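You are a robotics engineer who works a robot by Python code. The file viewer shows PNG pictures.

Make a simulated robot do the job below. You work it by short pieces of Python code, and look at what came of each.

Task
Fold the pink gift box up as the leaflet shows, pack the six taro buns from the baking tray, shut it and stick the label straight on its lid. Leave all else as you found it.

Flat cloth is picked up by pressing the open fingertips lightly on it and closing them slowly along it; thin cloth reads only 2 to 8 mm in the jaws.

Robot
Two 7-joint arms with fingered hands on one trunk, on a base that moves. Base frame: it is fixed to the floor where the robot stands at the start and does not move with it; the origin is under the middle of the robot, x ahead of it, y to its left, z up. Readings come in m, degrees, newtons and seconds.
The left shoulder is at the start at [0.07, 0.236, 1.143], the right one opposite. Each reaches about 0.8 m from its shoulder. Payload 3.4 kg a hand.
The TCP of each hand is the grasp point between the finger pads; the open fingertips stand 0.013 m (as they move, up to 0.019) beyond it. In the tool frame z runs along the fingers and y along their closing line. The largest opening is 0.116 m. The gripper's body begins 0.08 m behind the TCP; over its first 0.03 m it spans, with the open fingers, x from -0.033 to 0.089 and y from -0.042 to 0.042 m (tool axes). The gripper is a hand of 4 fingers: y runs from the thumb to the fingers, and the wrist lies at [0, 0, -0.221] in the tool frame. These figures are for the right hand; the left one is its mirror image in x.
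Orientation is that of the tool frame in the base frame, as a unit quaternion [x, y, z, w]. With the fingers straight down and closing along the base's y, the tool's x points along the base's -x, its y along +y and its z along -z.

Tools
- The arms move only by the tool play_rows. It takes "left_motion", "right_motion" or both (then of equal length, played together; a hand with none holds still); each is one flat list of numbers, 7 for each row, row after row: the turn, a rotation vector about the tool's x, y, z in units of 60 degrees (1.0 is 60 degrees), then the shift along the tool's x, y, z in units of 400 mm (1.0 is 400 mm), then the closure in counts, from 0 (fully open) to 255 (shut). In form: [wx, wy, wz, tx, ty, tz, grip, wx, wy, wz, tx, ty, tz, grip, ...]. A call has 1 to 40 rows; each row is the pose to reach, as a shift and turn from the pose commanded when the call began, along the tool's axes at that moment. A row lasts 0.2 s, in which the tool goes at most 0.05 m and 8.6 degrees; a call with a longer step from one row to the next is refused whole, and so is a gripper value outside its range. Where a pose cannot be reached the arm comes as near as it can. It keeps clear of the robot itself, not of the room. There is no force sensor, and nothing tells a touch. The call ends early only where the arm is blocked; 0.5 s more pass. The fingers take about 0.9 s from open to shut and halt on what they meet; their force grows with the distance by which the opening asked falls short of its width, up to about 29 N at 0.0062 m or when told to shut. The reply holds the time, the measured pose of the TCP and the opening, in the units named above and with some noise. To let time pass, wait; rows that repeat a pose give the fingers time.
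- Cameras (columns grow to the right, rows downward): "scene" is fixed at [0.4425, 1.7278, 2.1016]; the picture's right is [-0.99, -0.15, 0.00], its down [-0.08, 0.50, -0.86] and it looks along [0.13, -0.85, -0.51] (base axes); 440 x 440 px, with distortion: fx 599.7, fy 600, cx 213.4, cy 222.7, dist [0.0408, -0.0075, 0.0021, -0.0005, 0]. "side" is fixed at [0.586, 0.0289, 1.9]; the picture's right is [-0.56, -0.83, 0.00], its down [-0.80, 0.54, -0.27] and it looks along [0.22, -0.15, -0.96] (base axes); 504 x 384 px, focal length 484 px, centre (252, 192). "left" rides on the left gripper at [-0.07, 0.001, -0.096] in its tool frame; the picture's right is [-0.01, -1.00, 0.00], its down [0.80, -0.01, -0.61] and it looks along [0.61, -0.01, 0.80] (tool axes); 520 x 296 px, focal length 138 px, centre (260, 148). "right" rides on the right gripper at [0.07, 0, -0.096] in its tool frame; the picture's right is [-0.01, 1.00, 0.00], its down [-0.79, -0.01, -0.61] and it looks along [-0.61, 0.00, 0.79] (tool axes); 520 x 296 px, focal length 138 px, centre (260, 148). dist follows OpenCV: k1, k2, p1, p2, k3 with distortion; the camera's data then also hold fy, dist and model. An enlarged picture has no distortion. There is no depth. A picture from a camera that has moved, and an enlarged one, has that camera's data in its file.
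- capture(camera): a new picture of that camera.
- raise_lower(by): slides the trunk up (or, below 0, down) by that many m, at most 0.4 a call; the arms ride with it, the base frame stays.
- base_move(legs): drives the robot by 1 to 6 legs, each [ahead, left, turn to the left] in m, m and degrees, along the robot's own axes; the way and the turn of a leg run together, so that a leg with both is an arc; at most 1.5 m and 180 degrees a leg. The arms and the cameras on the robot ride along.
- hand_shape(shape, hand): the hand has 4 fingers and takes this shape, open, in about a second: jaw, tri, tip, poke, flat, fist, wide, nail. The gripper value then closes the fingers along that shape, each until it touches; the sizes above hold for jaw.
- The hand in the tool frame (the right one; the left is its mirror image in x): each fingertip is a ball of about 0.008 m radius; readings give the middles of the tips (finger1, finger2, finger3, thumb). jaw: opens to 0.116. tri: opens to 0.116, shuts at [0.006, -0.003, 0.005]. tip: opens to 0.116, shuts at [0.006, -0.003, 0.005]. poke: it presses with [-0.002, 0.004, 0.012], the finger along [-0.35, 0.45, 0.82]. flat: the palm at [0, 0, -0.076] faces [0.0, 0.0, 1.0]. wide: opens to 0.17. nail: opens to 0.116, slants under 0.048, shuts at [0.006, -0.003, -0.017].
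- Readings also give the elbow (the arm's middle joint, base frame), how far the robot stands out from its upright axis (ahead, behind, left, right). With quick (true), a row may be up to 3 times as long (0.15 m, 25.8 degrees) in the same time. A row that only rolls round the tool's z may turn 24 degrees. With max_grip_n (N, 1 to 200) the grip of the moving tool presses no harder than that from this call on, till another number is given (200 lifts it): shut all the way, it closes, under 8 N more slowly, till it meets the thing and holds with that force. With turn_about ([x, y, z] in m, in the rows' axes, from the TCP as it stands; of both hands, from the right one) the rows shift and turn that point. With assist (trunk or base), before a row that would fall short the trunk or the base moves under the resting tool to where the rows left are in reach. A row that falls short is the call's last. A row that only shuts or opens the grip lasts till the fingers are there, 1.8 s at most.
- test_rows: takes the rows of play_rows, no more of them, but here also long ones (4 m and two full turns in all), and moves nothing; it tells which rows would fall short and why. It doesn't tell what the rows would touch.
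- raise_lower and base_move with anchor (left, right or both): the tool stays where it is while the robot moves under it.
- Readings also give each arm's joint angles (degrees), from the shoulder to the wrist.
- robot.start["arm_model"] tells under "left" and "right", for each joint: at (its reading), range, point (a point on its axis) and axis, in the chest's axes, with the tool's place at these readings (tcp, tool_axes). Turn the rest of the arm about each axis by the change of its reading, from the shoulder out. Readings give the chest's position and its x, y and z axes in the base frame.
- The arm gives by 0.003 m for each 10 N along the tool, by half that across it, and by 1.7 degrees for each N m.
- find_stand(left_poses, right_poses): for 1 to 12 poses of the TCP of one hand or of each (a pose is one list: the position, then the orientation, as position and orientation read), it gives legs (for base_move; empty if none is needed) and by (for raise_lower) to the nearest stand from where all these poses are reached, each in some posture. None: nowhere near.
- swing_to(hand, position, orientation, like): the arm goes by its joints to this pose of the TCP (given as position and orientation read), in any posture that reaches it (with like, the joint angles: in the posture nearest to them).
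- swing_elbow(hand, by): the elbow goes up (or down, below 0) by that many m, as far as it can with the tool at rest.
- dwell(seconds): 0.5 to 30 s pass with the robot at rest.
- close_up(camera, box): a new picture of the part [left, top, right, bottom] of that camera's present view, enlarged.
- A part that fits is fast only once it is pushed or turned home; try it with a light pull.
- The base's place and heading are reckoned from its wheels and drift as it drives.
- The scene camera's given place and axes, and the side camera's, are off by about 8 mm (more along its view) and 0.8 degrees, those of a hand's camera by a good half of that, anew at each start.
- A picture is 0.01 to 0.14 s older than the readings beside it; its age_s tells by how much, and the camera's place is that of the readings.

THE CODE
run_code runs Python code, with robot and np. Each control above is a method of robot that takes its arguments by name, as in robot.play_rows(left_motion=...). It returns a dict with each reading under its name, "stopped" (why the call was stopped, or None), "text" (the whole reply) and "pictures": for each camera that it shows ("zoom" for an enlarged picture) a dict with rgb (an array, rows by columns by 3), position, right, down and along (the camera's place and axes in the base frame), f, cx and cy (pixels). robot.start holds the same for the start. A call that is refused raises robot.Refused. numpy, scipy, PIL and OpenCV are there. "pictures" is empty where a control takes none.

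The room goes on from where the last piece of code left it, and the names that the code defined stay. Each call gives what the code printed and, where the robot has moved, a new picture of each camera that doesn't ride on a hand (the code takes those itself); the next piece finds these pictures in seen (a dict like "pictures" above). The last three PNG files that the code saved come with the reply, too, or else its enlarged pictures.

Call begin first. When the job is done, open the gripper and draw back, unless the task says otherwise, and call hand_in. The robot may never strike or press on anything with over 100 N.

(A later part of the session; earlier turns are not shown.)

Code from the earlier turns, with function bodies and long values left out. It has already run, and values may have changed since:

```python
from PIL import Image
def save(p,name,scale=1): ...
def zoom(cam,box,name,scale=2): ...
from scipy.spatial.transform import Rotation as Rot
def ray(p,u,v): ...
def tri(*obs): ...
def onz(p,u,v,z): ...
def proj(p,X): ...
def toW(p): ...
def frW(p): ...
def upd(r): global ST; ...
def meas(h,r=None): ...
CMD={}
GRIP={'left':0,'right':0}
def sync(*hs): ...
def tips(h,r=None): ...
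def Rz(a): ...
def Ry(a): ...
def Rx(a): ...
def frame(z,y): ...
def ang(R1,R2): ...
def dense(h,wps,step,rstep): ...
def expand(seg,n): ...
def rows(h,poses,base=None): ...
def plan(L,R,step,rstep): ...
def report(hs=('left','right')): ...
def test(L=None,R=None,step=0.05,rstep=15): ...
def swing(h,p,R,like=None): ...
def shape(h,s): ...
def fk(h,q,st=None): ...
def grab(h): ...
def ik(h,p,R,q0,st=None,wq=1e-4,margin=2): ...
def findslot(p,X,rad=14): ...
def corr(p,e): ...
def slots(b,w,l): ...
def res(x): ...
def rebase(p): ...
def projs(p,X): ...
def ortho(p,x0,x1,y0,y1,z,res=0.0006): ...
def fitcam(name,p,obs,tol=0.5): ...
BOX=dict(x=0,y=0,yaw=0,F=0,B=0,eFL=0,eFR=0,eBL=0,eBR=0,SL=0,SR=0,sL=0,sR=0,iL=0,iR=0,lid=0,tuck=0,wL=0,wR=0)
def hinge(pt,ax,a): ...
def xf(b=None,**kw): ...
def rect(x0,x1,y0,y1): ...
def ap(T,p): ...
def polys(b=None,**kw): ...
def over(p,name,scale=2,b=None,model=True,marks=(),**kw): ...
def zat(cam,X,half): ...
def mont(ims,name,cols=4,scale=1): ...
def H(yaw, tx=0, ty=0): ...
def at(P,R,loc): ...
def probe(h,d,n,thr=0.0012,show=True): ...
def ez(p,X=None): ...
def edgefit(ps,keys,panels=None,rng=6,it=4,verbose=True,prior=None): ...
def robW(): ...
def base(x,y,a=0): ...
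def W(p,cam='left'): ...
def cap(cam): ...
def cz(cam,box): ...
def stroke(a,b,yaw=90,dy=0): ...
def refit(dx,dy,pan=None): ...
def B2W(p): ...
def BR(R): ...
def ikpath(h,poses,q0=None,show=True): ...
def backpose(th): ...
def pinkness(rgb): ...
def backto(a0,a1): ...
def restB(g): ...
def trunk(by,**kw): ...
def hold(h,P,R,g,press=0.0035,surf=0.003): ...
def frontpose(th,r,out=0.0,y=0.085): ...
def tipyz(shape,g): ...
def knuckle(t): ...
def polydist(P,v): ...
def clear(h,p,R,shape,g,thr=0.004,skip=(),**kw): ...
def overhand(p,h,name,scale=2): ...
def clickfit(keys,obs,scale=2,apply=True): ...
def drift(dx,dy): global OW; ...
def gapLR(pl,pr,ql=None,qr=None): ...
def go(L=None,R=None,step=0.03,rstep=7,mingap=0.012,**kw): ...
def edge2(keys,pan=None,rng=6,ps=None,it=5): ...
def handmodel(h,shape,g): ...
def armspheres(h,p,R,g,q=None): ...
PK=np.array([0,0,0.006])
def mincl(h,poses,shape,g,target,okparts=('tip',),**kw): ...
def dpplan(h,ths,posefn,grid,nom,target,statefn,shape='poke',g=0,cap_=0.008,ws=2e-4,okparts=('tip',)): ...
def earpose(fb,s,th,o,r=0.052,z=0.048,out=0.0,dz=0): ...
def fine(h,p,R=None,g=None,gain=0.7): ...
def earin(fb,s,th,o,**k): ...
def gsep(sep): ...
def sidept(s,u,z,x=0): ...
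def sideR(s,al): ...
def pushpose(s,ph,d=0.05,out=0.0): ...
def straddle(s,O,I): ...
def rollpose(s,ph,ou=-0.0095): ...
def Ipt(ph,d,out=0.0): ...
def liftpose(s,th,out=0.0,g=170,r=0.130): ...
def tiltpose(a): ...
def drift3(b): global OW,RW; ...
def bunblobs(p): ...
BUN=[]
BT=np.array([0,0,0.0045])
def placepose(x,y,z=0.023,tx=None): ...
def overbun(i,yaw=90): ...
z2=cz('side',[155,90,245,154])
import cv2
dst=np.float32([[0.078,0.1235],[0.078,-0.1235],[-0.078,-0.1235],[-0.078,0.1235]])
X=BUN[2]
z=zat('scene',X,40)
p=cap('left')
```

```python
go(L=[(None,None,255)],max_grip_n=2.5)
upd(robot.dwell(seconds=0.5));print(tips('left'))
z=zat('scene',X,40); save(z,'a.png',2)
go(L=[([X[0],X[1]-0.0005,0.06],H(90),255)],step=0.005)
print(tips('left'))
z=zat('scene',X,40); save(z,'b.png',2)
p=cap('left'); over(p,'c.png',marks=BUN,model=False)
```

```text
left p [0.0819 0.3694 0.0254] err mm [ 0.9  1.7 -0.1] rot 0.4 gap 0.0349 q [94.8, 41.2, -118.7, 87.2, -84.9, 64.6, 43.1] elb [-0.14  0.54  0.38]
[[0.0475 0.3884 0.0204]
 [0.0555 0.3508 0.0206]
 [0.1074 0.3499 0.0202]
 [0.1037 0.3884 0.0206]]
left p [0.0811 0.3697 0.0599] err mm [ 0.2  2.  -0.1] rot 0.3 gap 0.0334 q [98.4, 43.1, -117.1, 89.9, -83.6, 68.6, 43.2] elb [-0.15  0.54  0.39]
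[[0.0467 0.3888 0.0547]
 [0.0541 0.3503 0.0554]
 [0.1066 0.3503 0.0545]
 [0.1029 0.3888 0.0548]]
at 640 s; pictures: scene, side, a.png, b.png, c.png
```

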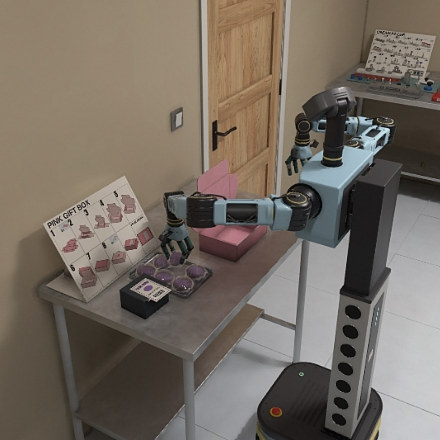

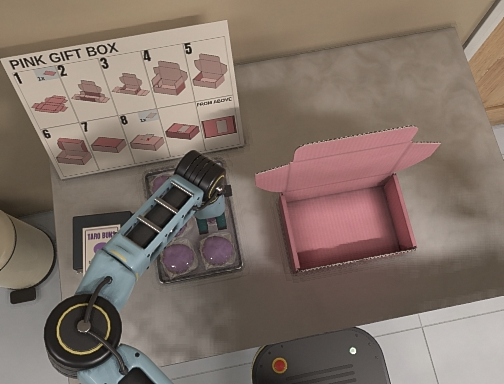

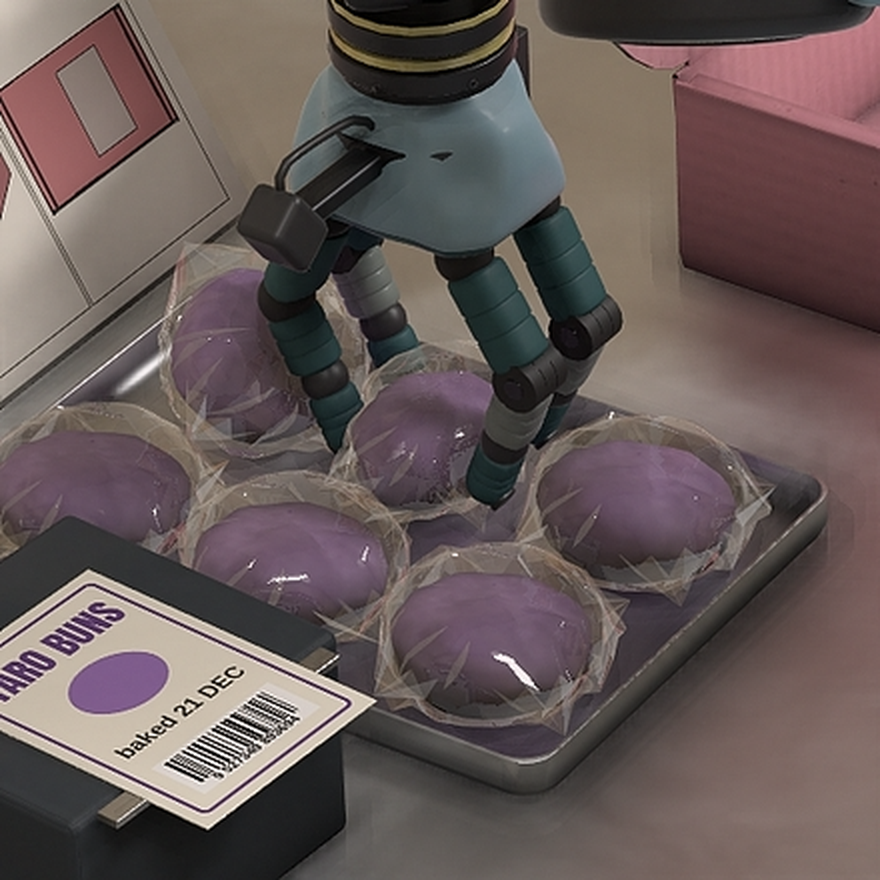

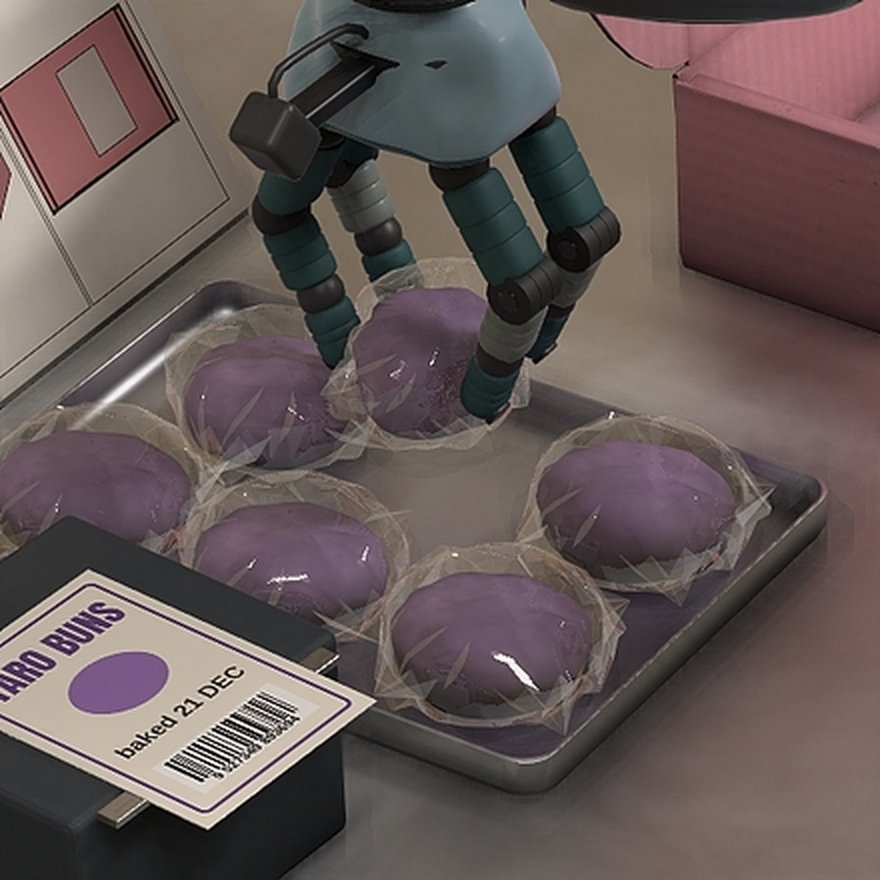

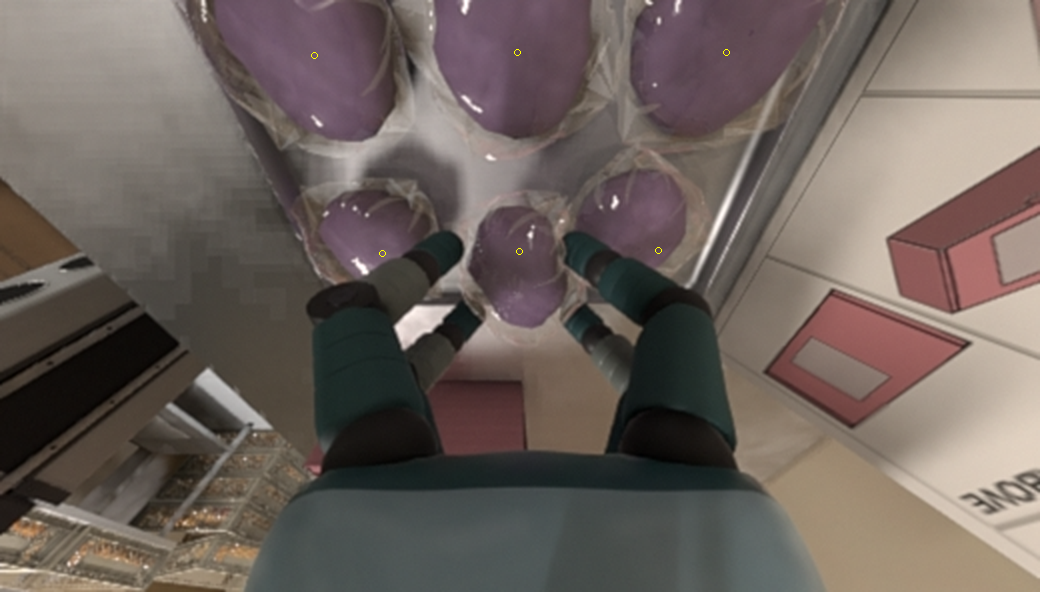

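```python
go(L=[(None,None,gsep(0.061))],max_grip_n=5)
upd(robot.dwell(seconds=0.5));print(tips('left'))
z=zat('scene',X+[0,0,0.03],40); save(z,'a.png',2)
z=cz('left',[190,90,330,170]); save(z,'b.png',2)
for x,y,tx in ((0.038,-0.045,13),(-0.029,-0.045,0),(0.038,0.045,13),(-0.029,0.045,0)):
    for yaw in (165,180):
        R=BR(H(yaw,tx));P=at(B2W([x,y,0.023]),R,BT)
        q=ikpath('left',[([0.05,0.3,0.15],H(110)),([0.0,0.2,0.15],H(140)),(P+[0,0,0.1],R),(P,R)],show=False)[-1]
        print(x,y,yaw,q.round(0),clear('left',P,R,'jaw',122))
```

```text
left p [0.0815 0.37   0.0604] err mm [0.6 2.3 0.4] rot 0.2 gap 0.0449 q [98.5, 43.1, -117.1, 89.8, -83.5, 68.7, 43.1] elb [-0.15  0.54  0.39]
[[0.0508 0.3895 0.0553]
 [0.0525 0.3508 0.0552]
 [0.1101 0.3511 0.0549]
 [0.1117 0.3878 0.0566]]
0.038 -0.045 165 [  96.   -9. -121.   76.  -89.   59.  159.] {'sR:mid+': 1.6, 'iR:mid+': 1.4}
0.038 -0.045 180 [  76.   -2.  -97.   76. -115.   78.  170.] {}
-0.029 -0.045 165 [  96.   -7. -119.   80.  -77.   62.  156.] {'sR:mid+': 1.6, 'iR:mid+': 1.4}
-0.029 -0.045 180 [ 100.   -9. -123.   80.  -73.   59.  170.] {}
0.038 0.045 165 [  99.    9. -122.   93.  -97.   57.  161.] {'sL:mid-': 2.2, 'iL:mid-': 1.4}
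0.038 0.045 180 [ 117.   -9. -145.   93.  -67.   34.  170.] {}
-0.029 0.045 165 [ 100.   10. -122.   97.  -83.   59.  156.] {'sL:mid-': 1.6, 'iL:mid-': 1.4}
-0.029 0.045 180 [ 105.    6. -128.   97.  -77.   54.  170.] {}
at 643 s; pictures: scene, side, a.png, b.png
```

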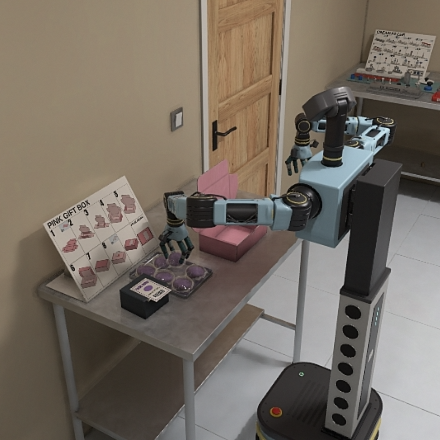

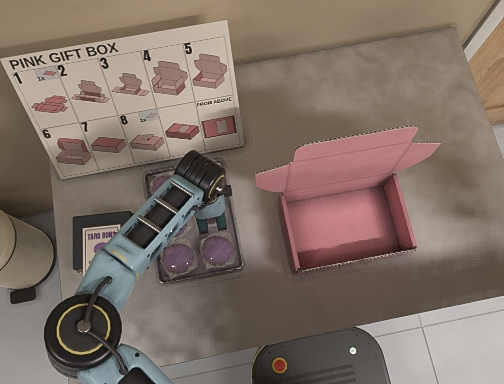

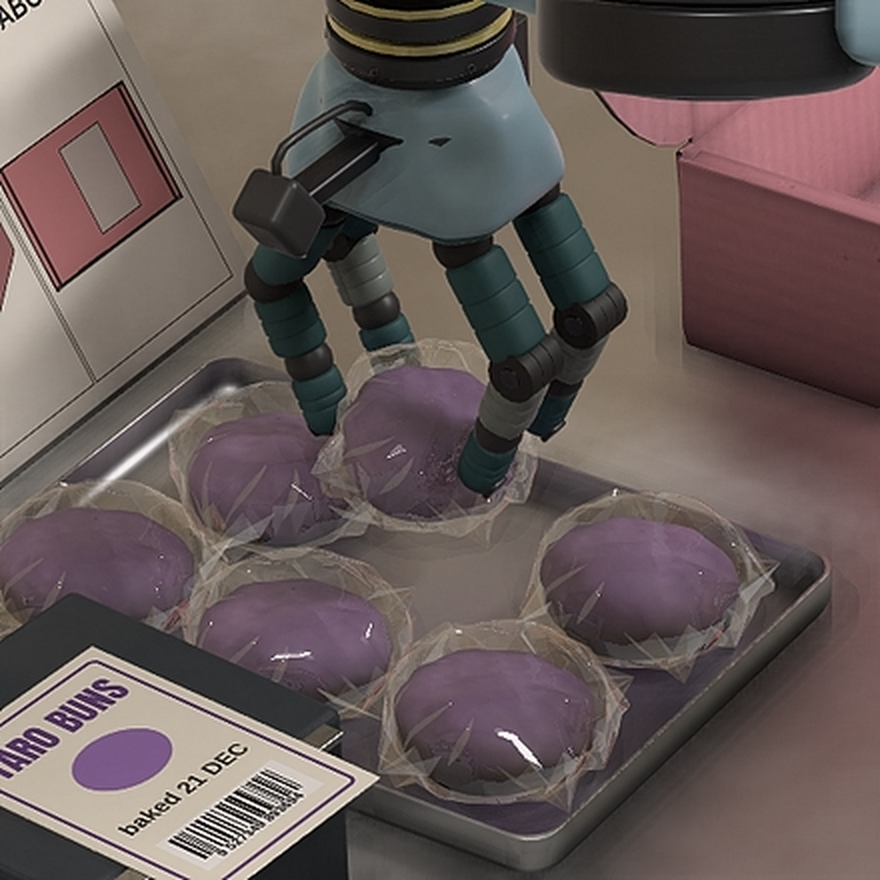

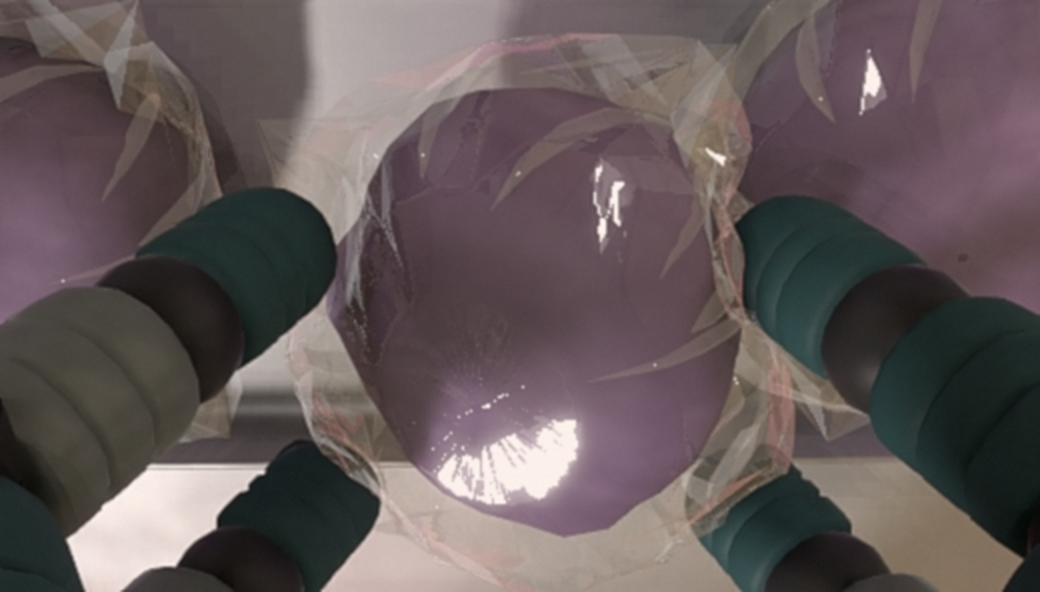

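```python
def pathclear(h,wps,shape,g,n=8,thr=0.006,**kw):
    p0,R0=CMD[h];worst={}
    for w in wps:
        p1=np.array(w[0]) if w[0] is not None else p0;R1=w[1] if w[1] is not None else R0
        rv=Rot.from_matrix(R0.T@R1).as_rotvec()
        for f in np.linspace(0,1,n+1)[1:]:
            for k,v in clear(h,p0+(p1-p0)*f,R0@Rot.from_rotvec(rv*f).as_matrix(),shape,g,thr=thr,**kw).items(): worst[k]=min(v,worst.get(k,99))
        p0,R0=p1,R1
    return worst
def ppose(x,y,z=0.024,yaw=170,tx=None,ty=0):
    tx=(13 if x>0 else 0) if tx is None else tx;R=BR(H(yaw,tx,ty));return at(B2W([x,y,z]),R,BT),R
P,R=ppose(0.038,-0.043)
c=CMD['left'][0]
w=[([c[0],c[1],0.10],H(90)),([-0.01,0.33,0.135],H(110)),([-0.015,0.15,0.135],H(150)),(P+[-0.025,0,0.10],R),(P+[-0.008,0,0.035],R),(P,R)]
print(pathclear('left',w,'jaw',GRIP['left']),clear('left',P,R,'jaw',122))
go(L=w[:-1],step=0.02,rstep=6)
fine('left',P+[-0.002,0,0.012],R);report(['left']);print(tips('left'))
z=zat('side',B2W([0,0,0.03]),60); over(z,'a.png')
p=cap('left'); over(p,'b.png')
z=zat('scene',B2W([0,0,0.05]),50); over(z,'c.png')
```

```text
{} {'iR:mid+': 4.0}
left p [0.0332 0.0538 0.064 ] err mm [ 1.6 -0.2  0.6] rot 0.2 gap 0.0439 q [100.2, -5.8, -117.3, 81.5, -88.8, 62.6, 166.1] elb [-0.09  0.32  0.4 ]
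left p [0.0364 0.0535 0.0406] err mm [-1.2 -0.5  0.2] rot 0.3 gap 0.0439 q [97.2, -6.8, -119.2, 78.8, -90.5, 60.5, 165.7] elb [-0.09  0.32  0.39]
[[0.0137 0.0254 0.0302]
 [0.0507 0.0216 0.0389]
 [0.0612 0.0799 0.041 ]
 [0.0257 0.0864 0.0329]]
at 650 s; pictures: scene, side, a.png, b.png, c.png
```

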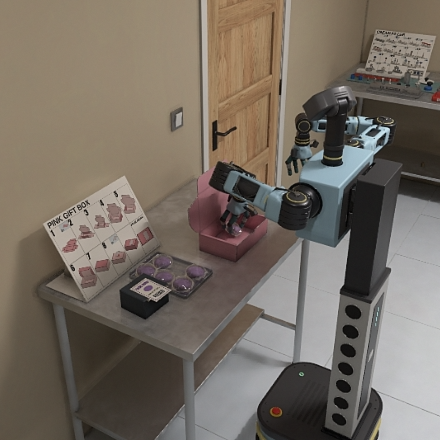

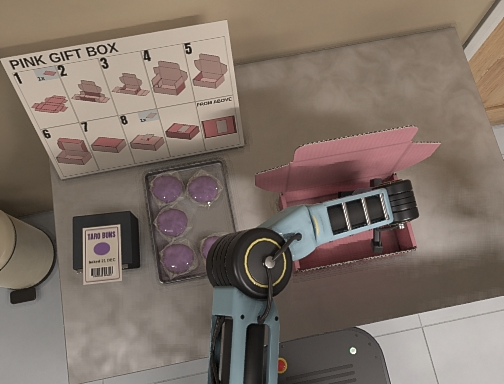

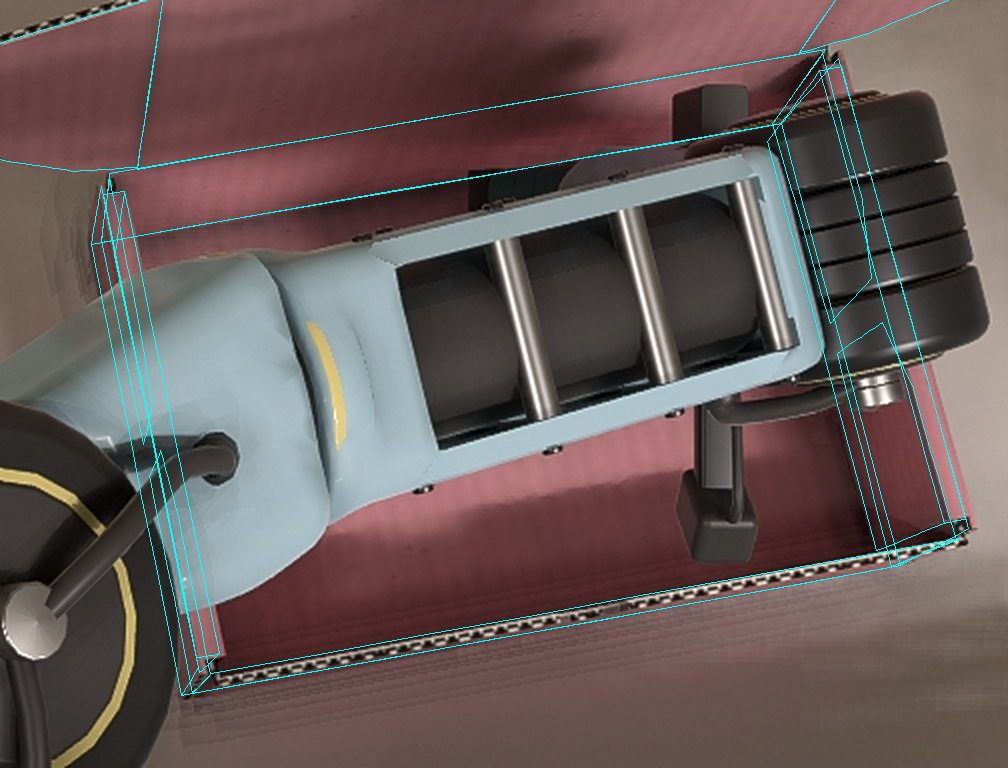

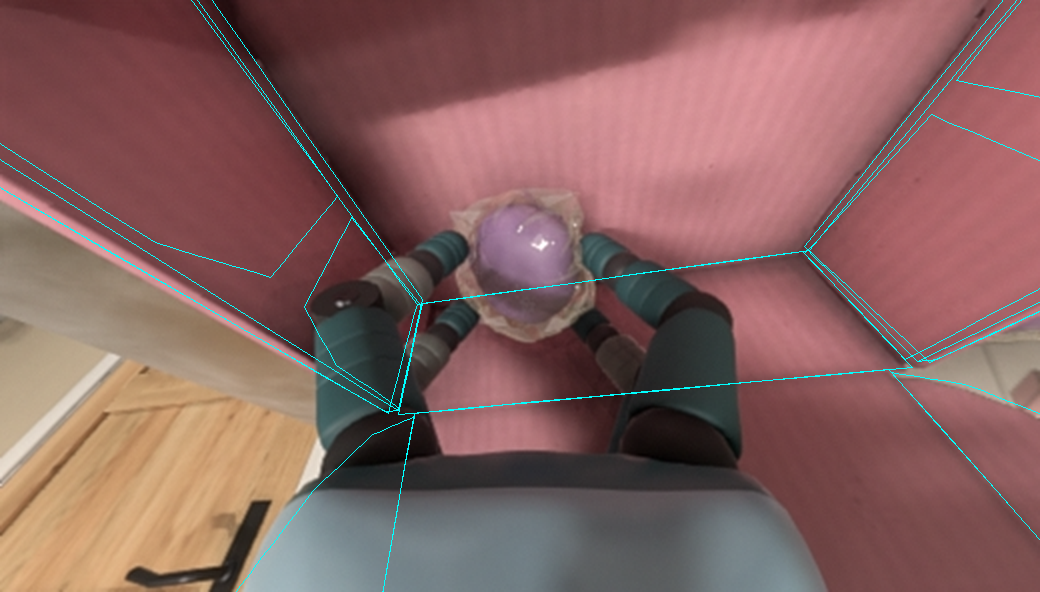

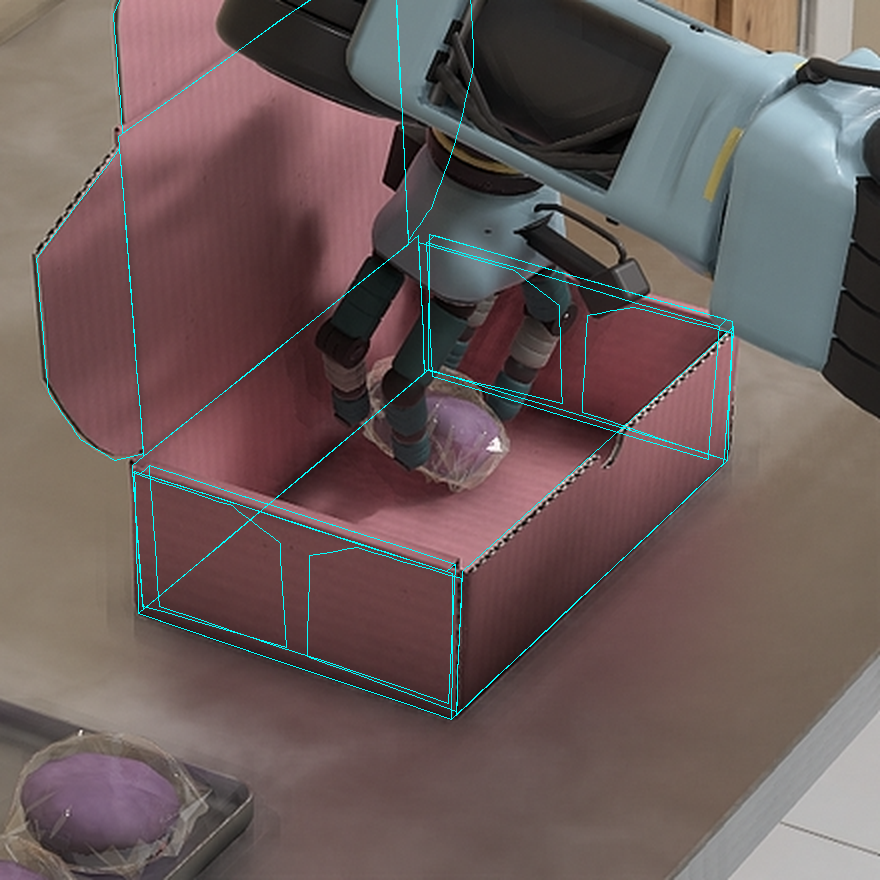

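```python
go(L=[(P,R)],step=0.006,quiet=True)
go(L=[(None,None,122)]);upd(robot.dwell(seconds=0.5));print(tips('left'))
p=cap('left'); over(p,'a.png',model=False)
go(L=[(P+[-0.008,0,0.04],R)],step=0.01,quiet=True)
p=cap('left'); over(p,'b.png',model=False,marks=[B2W([0.038,-0.043,0.021])])
z=zat('scene',B2W([0,0,0.05]),40); over(z,'c.png',model=False,marks=[B2W([0.038,-0.043,0.021])])
```

```text
left p [0.0377 0.0559 0.0285] err mm [-1.8  1.9  0.1] rot 0.2 gap 0.0623 q [95.7, -7.1, -120.2, 77.6, -91.5, 59.3, 165.5] elb [-0.09  0.32  0.38]
[[0.0138 0.0212 0.0191]
 [0.0501 0.0134 0.0268]
 [0.0635 0.0913 0.0292]
 [0.0294 0.0974 0.0219]]
at 655 s; pictures: scene, side, a.png, b.png, c.png
```

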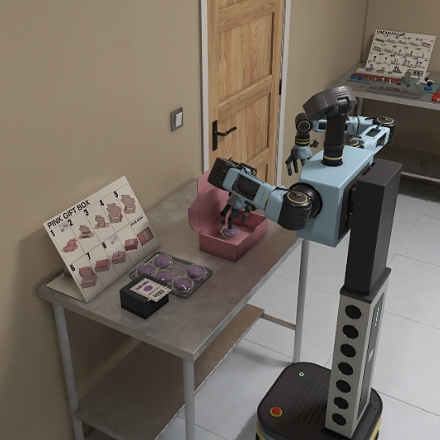

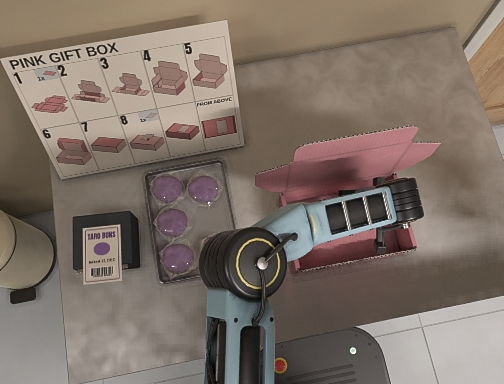

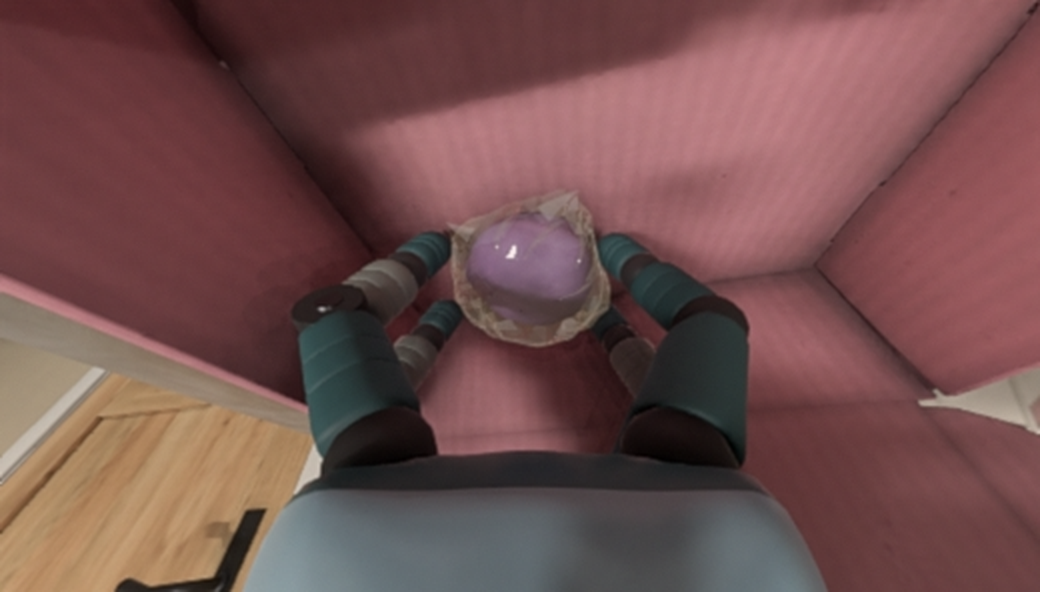

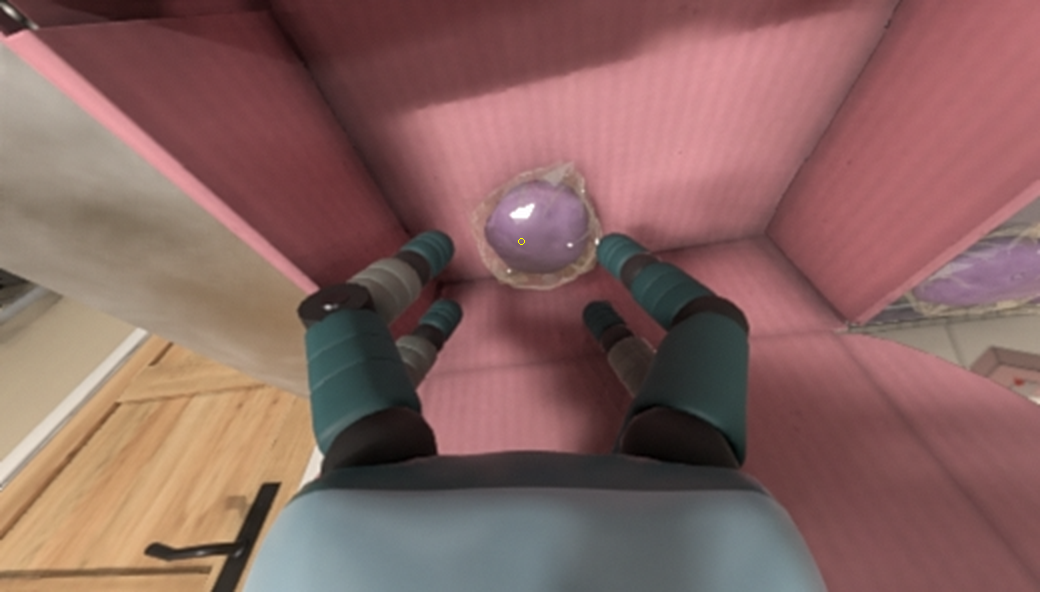

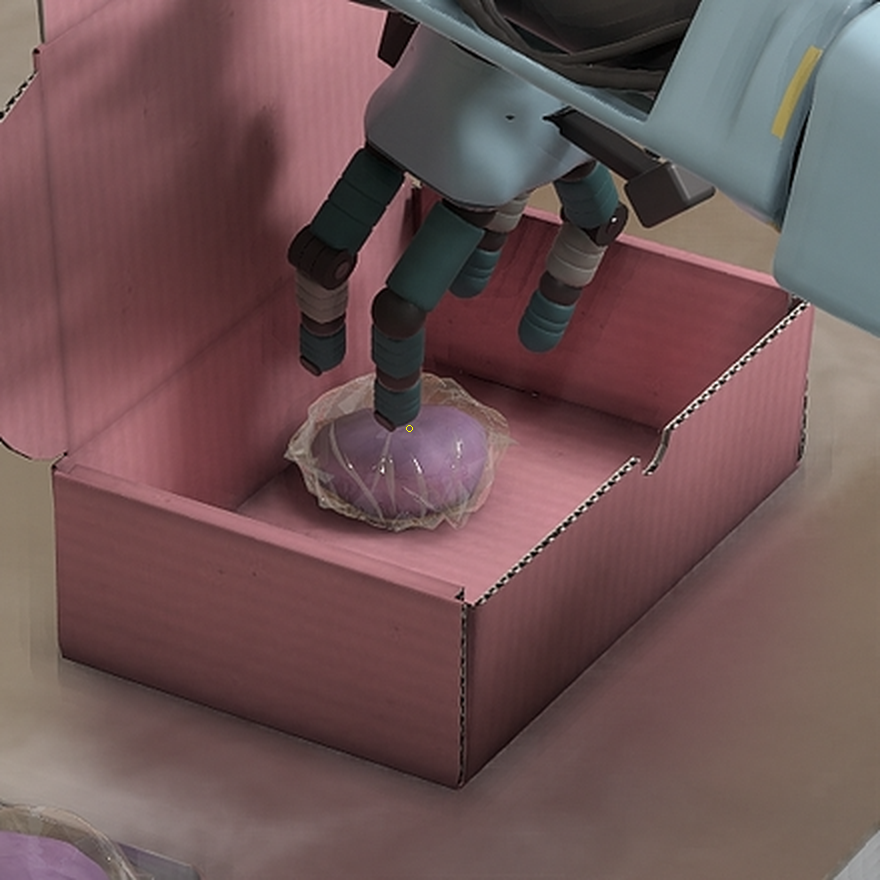

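```python
from scipy import ndimage as ndi
from scipy.optimize import least_squares
def W2B(P): return Rz(-BOX['yaw'])@(np.array(P)-[BOX['x'],BOX['y'],0])
def bunmask(p):
    a=p['rgb'].astype(float);r,g,b=a[...,0],a[...,1],a[...,2]
    return (b>0.82*r)&(b>1.15*g)&(r>1.1*g)&(a.sum(2)>90)
def ring(C,r=0.0315,n=24): 
    t=np.linspace(0,2*np.pi,n,endpoint=False);return np.array(C)+np.c_[r*np.cos(t),r*np.sin(t),0*t]
def findbun(p,C0,z=0.021):
    m=ndi.binary_fill_holes(ndi.binary_opening(ndi.binary_closing(bunmask(p),iterations=1),iterations=2));lab,n=ndi.label(m)
    v,u=np.nonzero(m)
    C=np.array([C0[0],C0[1],z],float)
    U=np.random.default_rng(0).normal(size=(500,3));U/=np.linalg.norm(U,axis=1)[:,None];E=U*[0.0305,0.0305,0.017]
    def sil(C):
        h=cv2.convexHull(projs(p,C+E).astype(np.float32));im=np.zeros(m.shape,np.uint8);cv2.fillConvexPoly(im,np.round(h*8).astype(np.int32),1,shift=3);return im>0
    best=None
    for st in (0.004,0.001):
        sc=[]
        for dx in range(-4,5):
            for dy in range(-4,5):
                c=C+[dx*st,dy*st,0];s=sil(c);ro=ndi.binary_dilation(s,iterations=3)&~s
                sc.append((m[s].mean()-0.7*m[ro].mean(),tuple(c)))
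        best=max(sc);C=np.array(best[1])
    return C,best[0]
p=cap('left');C,s=findbun(p,B2W([0.033,-0.037,0]),0.022);print(W2B(C),s)
Image.fromarray((bunmask(p)*255).astype('uint8')).save('a.png')
c=W2B(C);T=np.array([0.039,-0.073]);d=(T-c[:2]);d/=np.linalg.norm(d)
P0,R=ppose(*(c[:2]-d*0.058),z=0.018,yaw=173);P1,_=ppose(*(T-d*0.0466),z=0.018,yaw=173)
w=[(None,None,255),(P0+[-0.008,0,0.045],R),(P0,R),(P1,R)]
print(P0,P1,pathclear('left',w[1:],'jaw',255))
```

```text
[ 0.0369 -0.0329  0.022 ] 0.48789541741571263
[0.0366 0.1221 0.0224] [0.0384 0.0706 0.0224] {'bot:tip+': 2.6, 'bot:tip-': 2.9, 'table:tip+': 5.6, 'table:tip-': 5.9}
at 655 s; pictures: a.png
```

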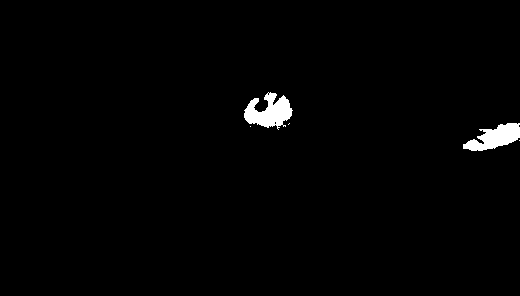

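```python
def bunmask(p):
    a=p['rgb'].astype(float);r,g,b=a[...,0],a[...,1],a[...,2]
    m=(b>0.82*r)&(b>1.12*g)&(r>1.08*g)&(a.sum(2)>90)
    hi=(b>0.85*r)&(b>0.97*g)&(a.sum(2)>430)
    return m|(hi&ndi.binary_dilation(m,iterations=4))
def showb(p,name,Cs,scale=2): over(p,name,scale=scale,model=False,marks=np.vstack([np.vstack([ring(C,n=12),[C]]) for C in Cs]))
C,s=findbun(p,B2W([0.033,-0.037,0]),0.022);print(W2B(C),s);showb(p,'a.png',[C])
def nudge(c,T,yaw=173,z=0.02,tx=None,back=0.060,look=True):
    c=np.array(c[:2]);T=np.array(T);d=(T-c);d/=np.linalg.norm(d)
    tx=(13 if T[0]>0 else 0) if tx is None else tx
    P0,R=ppose(*(c-d*back),z=z,yaw=yaw,tx=tx);P1,_=ppose(*(T-d*0.0466),z=z,yaw=yaw,tx=tx);up=-R[:,2]*0.045
    w=[(P0+up,R,255),(P0,R),(P1,R),(P1-Rz(BOX['yaw'])@np.r_[d,0]*0.01,R),(P1-Rz(BOX['yaw'])@np.r_[d,0]*0.01+up,R)]
    cl=pathclear('left',w,'jaw',255,thr=0.003);print(cl);assert not cl
    go(L=w[:1],step=0.02,quiet=True);go(L=w[1:3],step=0.008,quiet=True);print(tips('left'));go(L=w[3:],step=0.012,quiet=True)
nudge(W2B(C),[0.039,-0.073])
p=cap('left');C,s=findbun(p,B2W([0.039,-0.073,0]),0.022);print(W2B(C),s);showb(p,'b.png',[C])
z=zat('scene',B2W([0,0,0.05]),40); showb(z,'c.png',[C])
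```

```text
[ 0.036 -0.035  0.022] 0.6535596955797727
{}
[[0.02   0.069  0.0157]
 [0.0567 0.0633 0.0242]
 [0.0584 0.0758 0.0254]
 [0.0221 0.0798 0.0161]]
[ 0.031  -0.0741  0.022 ] 0.5299188640973631
at 662 s; pictures: scene, side, a.png, b.png, c.png
```

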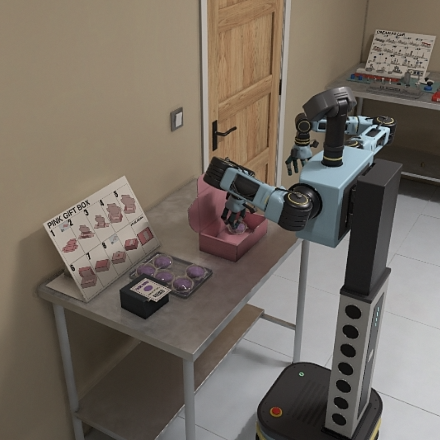

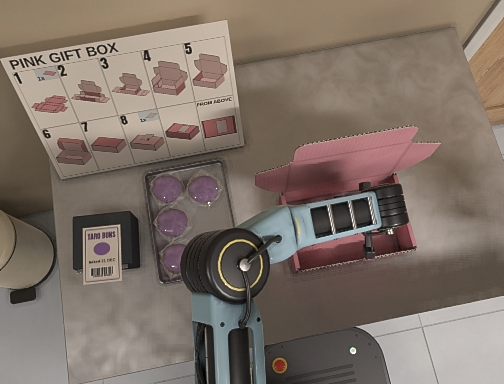

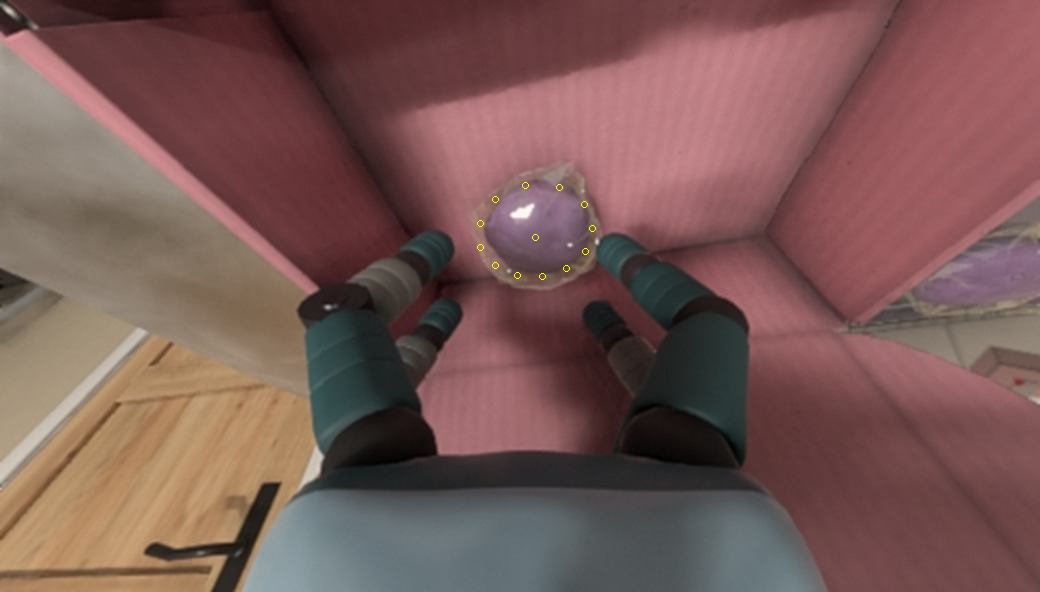

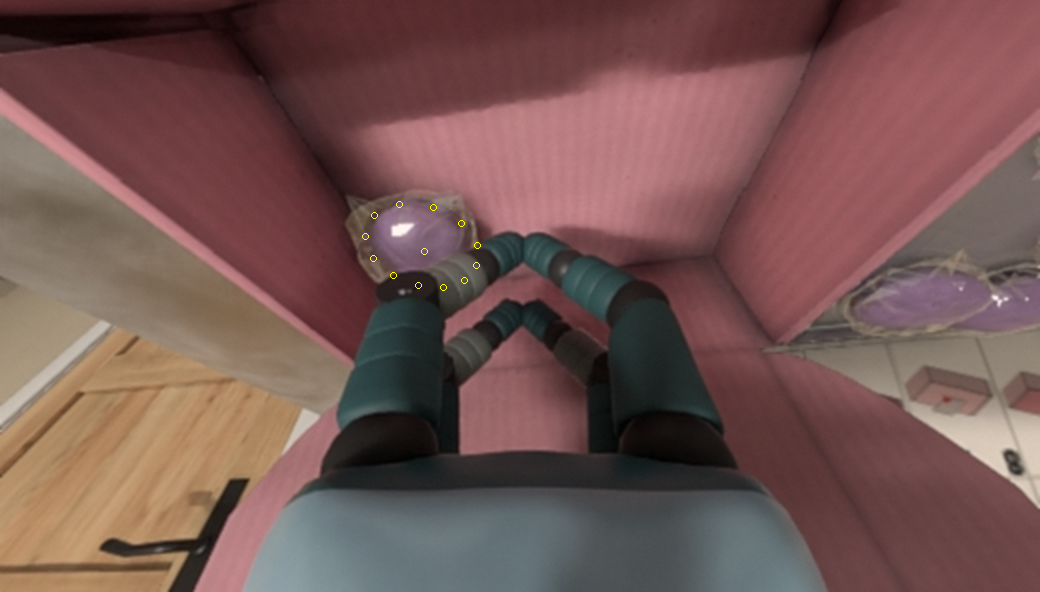

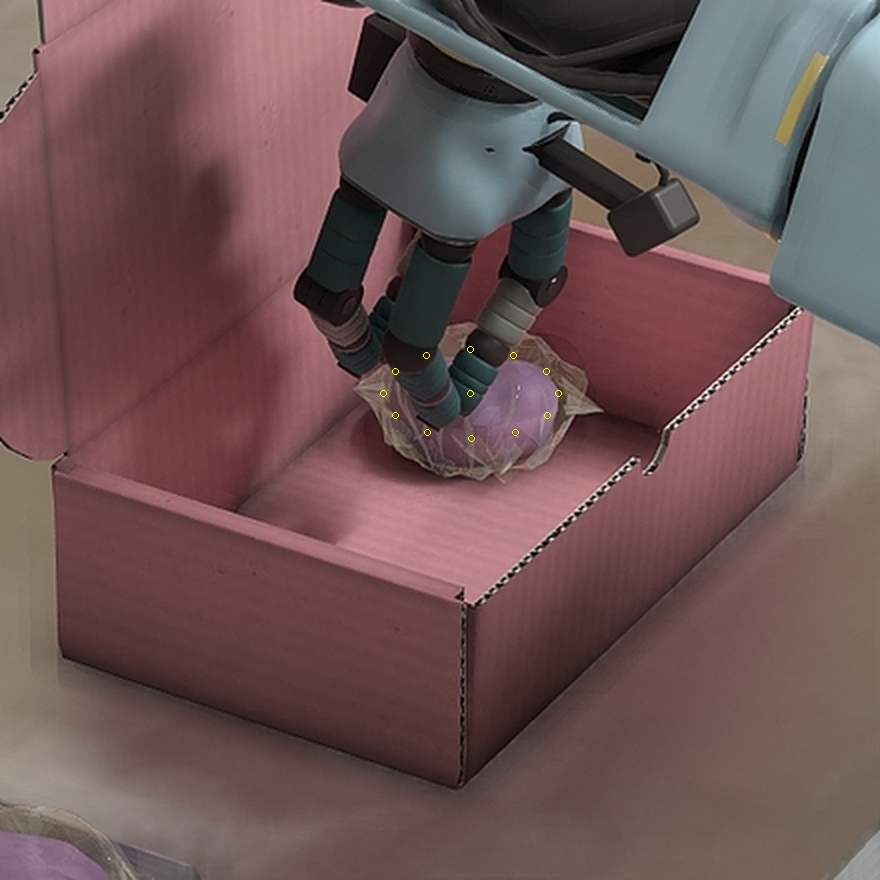

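```python
c=CMD['left'][0]
w=[([c[0]-0.025,c[1]+0.02,0.13],None,112),([-0.015,0.2,0.14],H(140)),([-0.03,0.36,0.14],H(100)),([-0.06,0.52,0.16],H(90))]
print(pathclear('left',w,'jaw',112))
go(L=w,step=0.035,rstep=8)
z=zat('side',B2W([0,0,0.03]),60);C,s=findbun(z,B2W([0.03,-0.075,0]),0.022);print(W2B(C),s); showb(z,'a.png',[C])
z=zat('side',[0.08,0.41,0.02],60); showb(z,'b.png',BUN)
z=zat('scene',B2W([0,0,0.05]),40); showb(z,'c.png',[C])
```

```text
{}
left p [-0.0622  0.5205  0.1582] err mm [-2.2  0.5 -1.8] rot 0.1 gap 0.065 q [122.1, 90.9, -120.6, 121.2, -89.6, 91.5, 29.6] elb [-0.34  0.65  0.37]
[ 0.03  -0.074  0.022] 0.7772818223795598
at 666 s; pictures: scene, side, a.png, b.png, c.png
```

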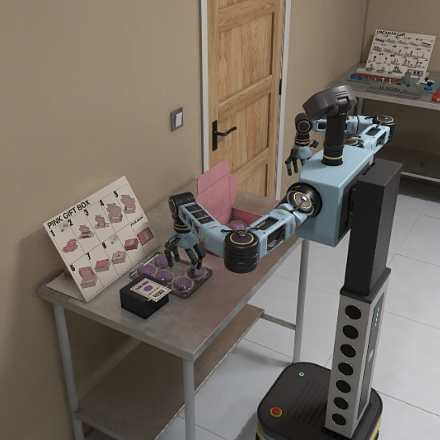

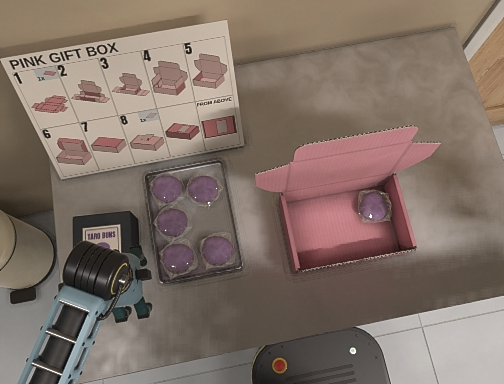

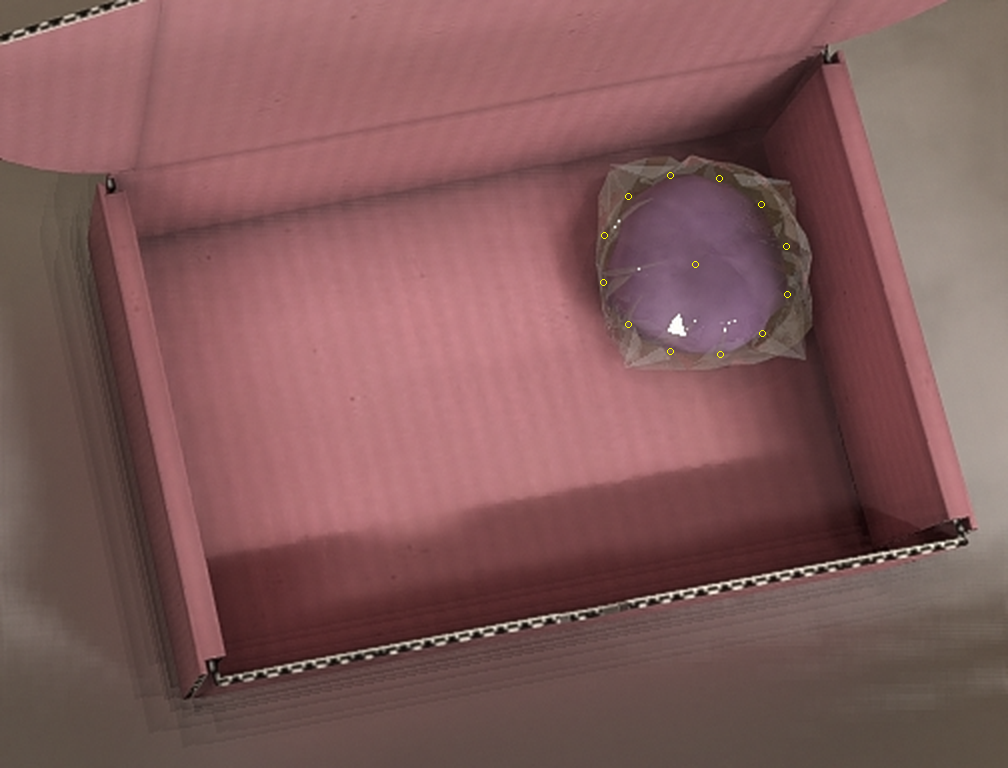

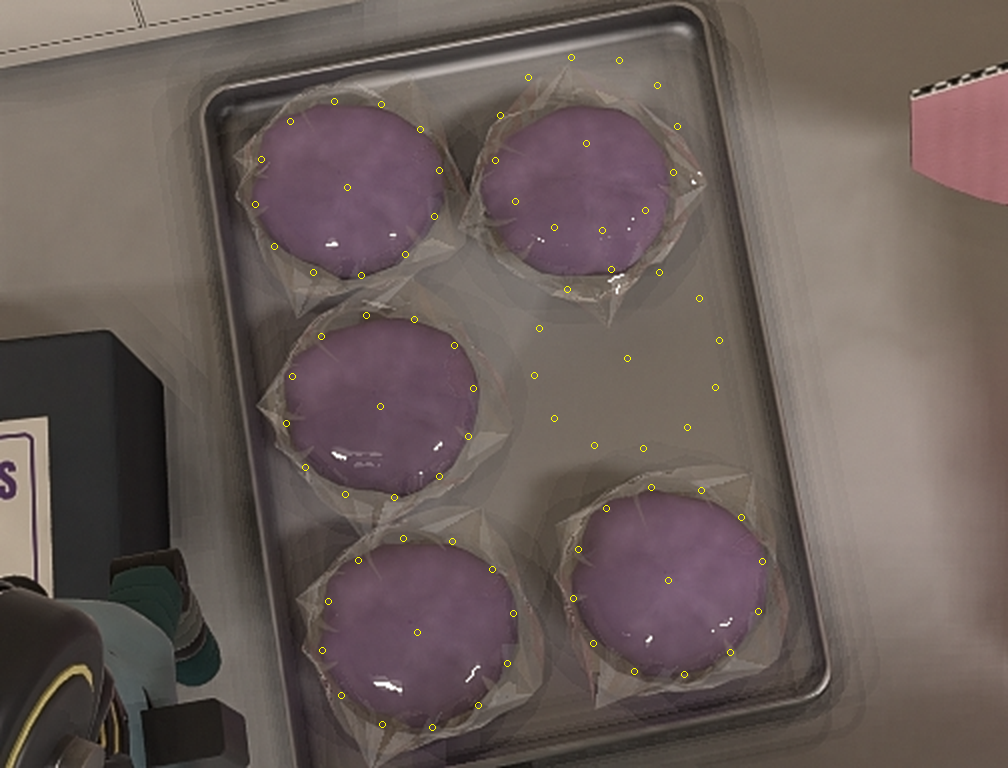

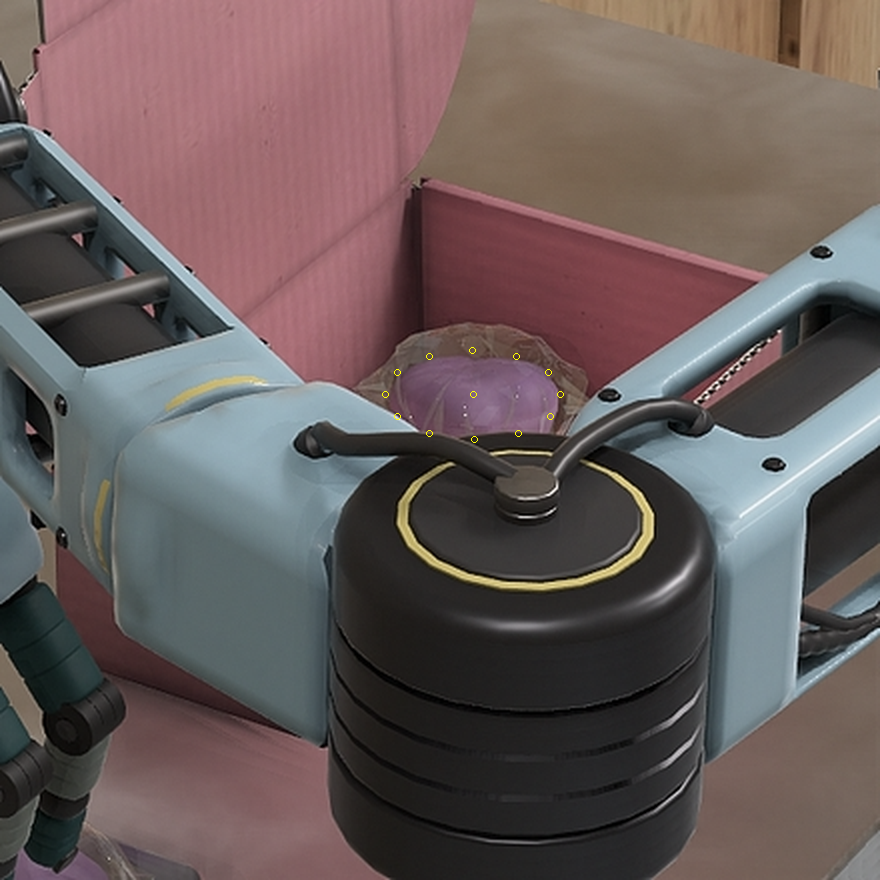

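```python
CB1=C.copy()
z1=zat('side',CB1,20);z2=zat('side',BUN[4],20);z3=zat('side',[0.140,0.372,0.02],20);z4=zat('side',BUN[3],20)
def grid(ps,name,n=2,gain=1.0):
    ims=[Image.fromarray(np.clip(p['rgb'].astype(float)*gain,0,255).astype('uint8')) for p in ps];w=max(i.width for i in ims);h=max(i.height for i in ims)
    M=Image.new('RGB',(w*n,h*((len(ims)+n-1)//n)))
    for k,i in enumerate(ims): M.paste(i,((k%n)*w,(k//n)*h))
    M.save(name)
grid([z1,z2,z3,z4],'a.png',gain=1.4)
z5=zat('scene',CB1,15);z6=zat('scene',BUN[1],15)
grid([z5,z6],'b.png',gain=1.4)
```

```text
at 666 s; pictures: a.png, b.png
```

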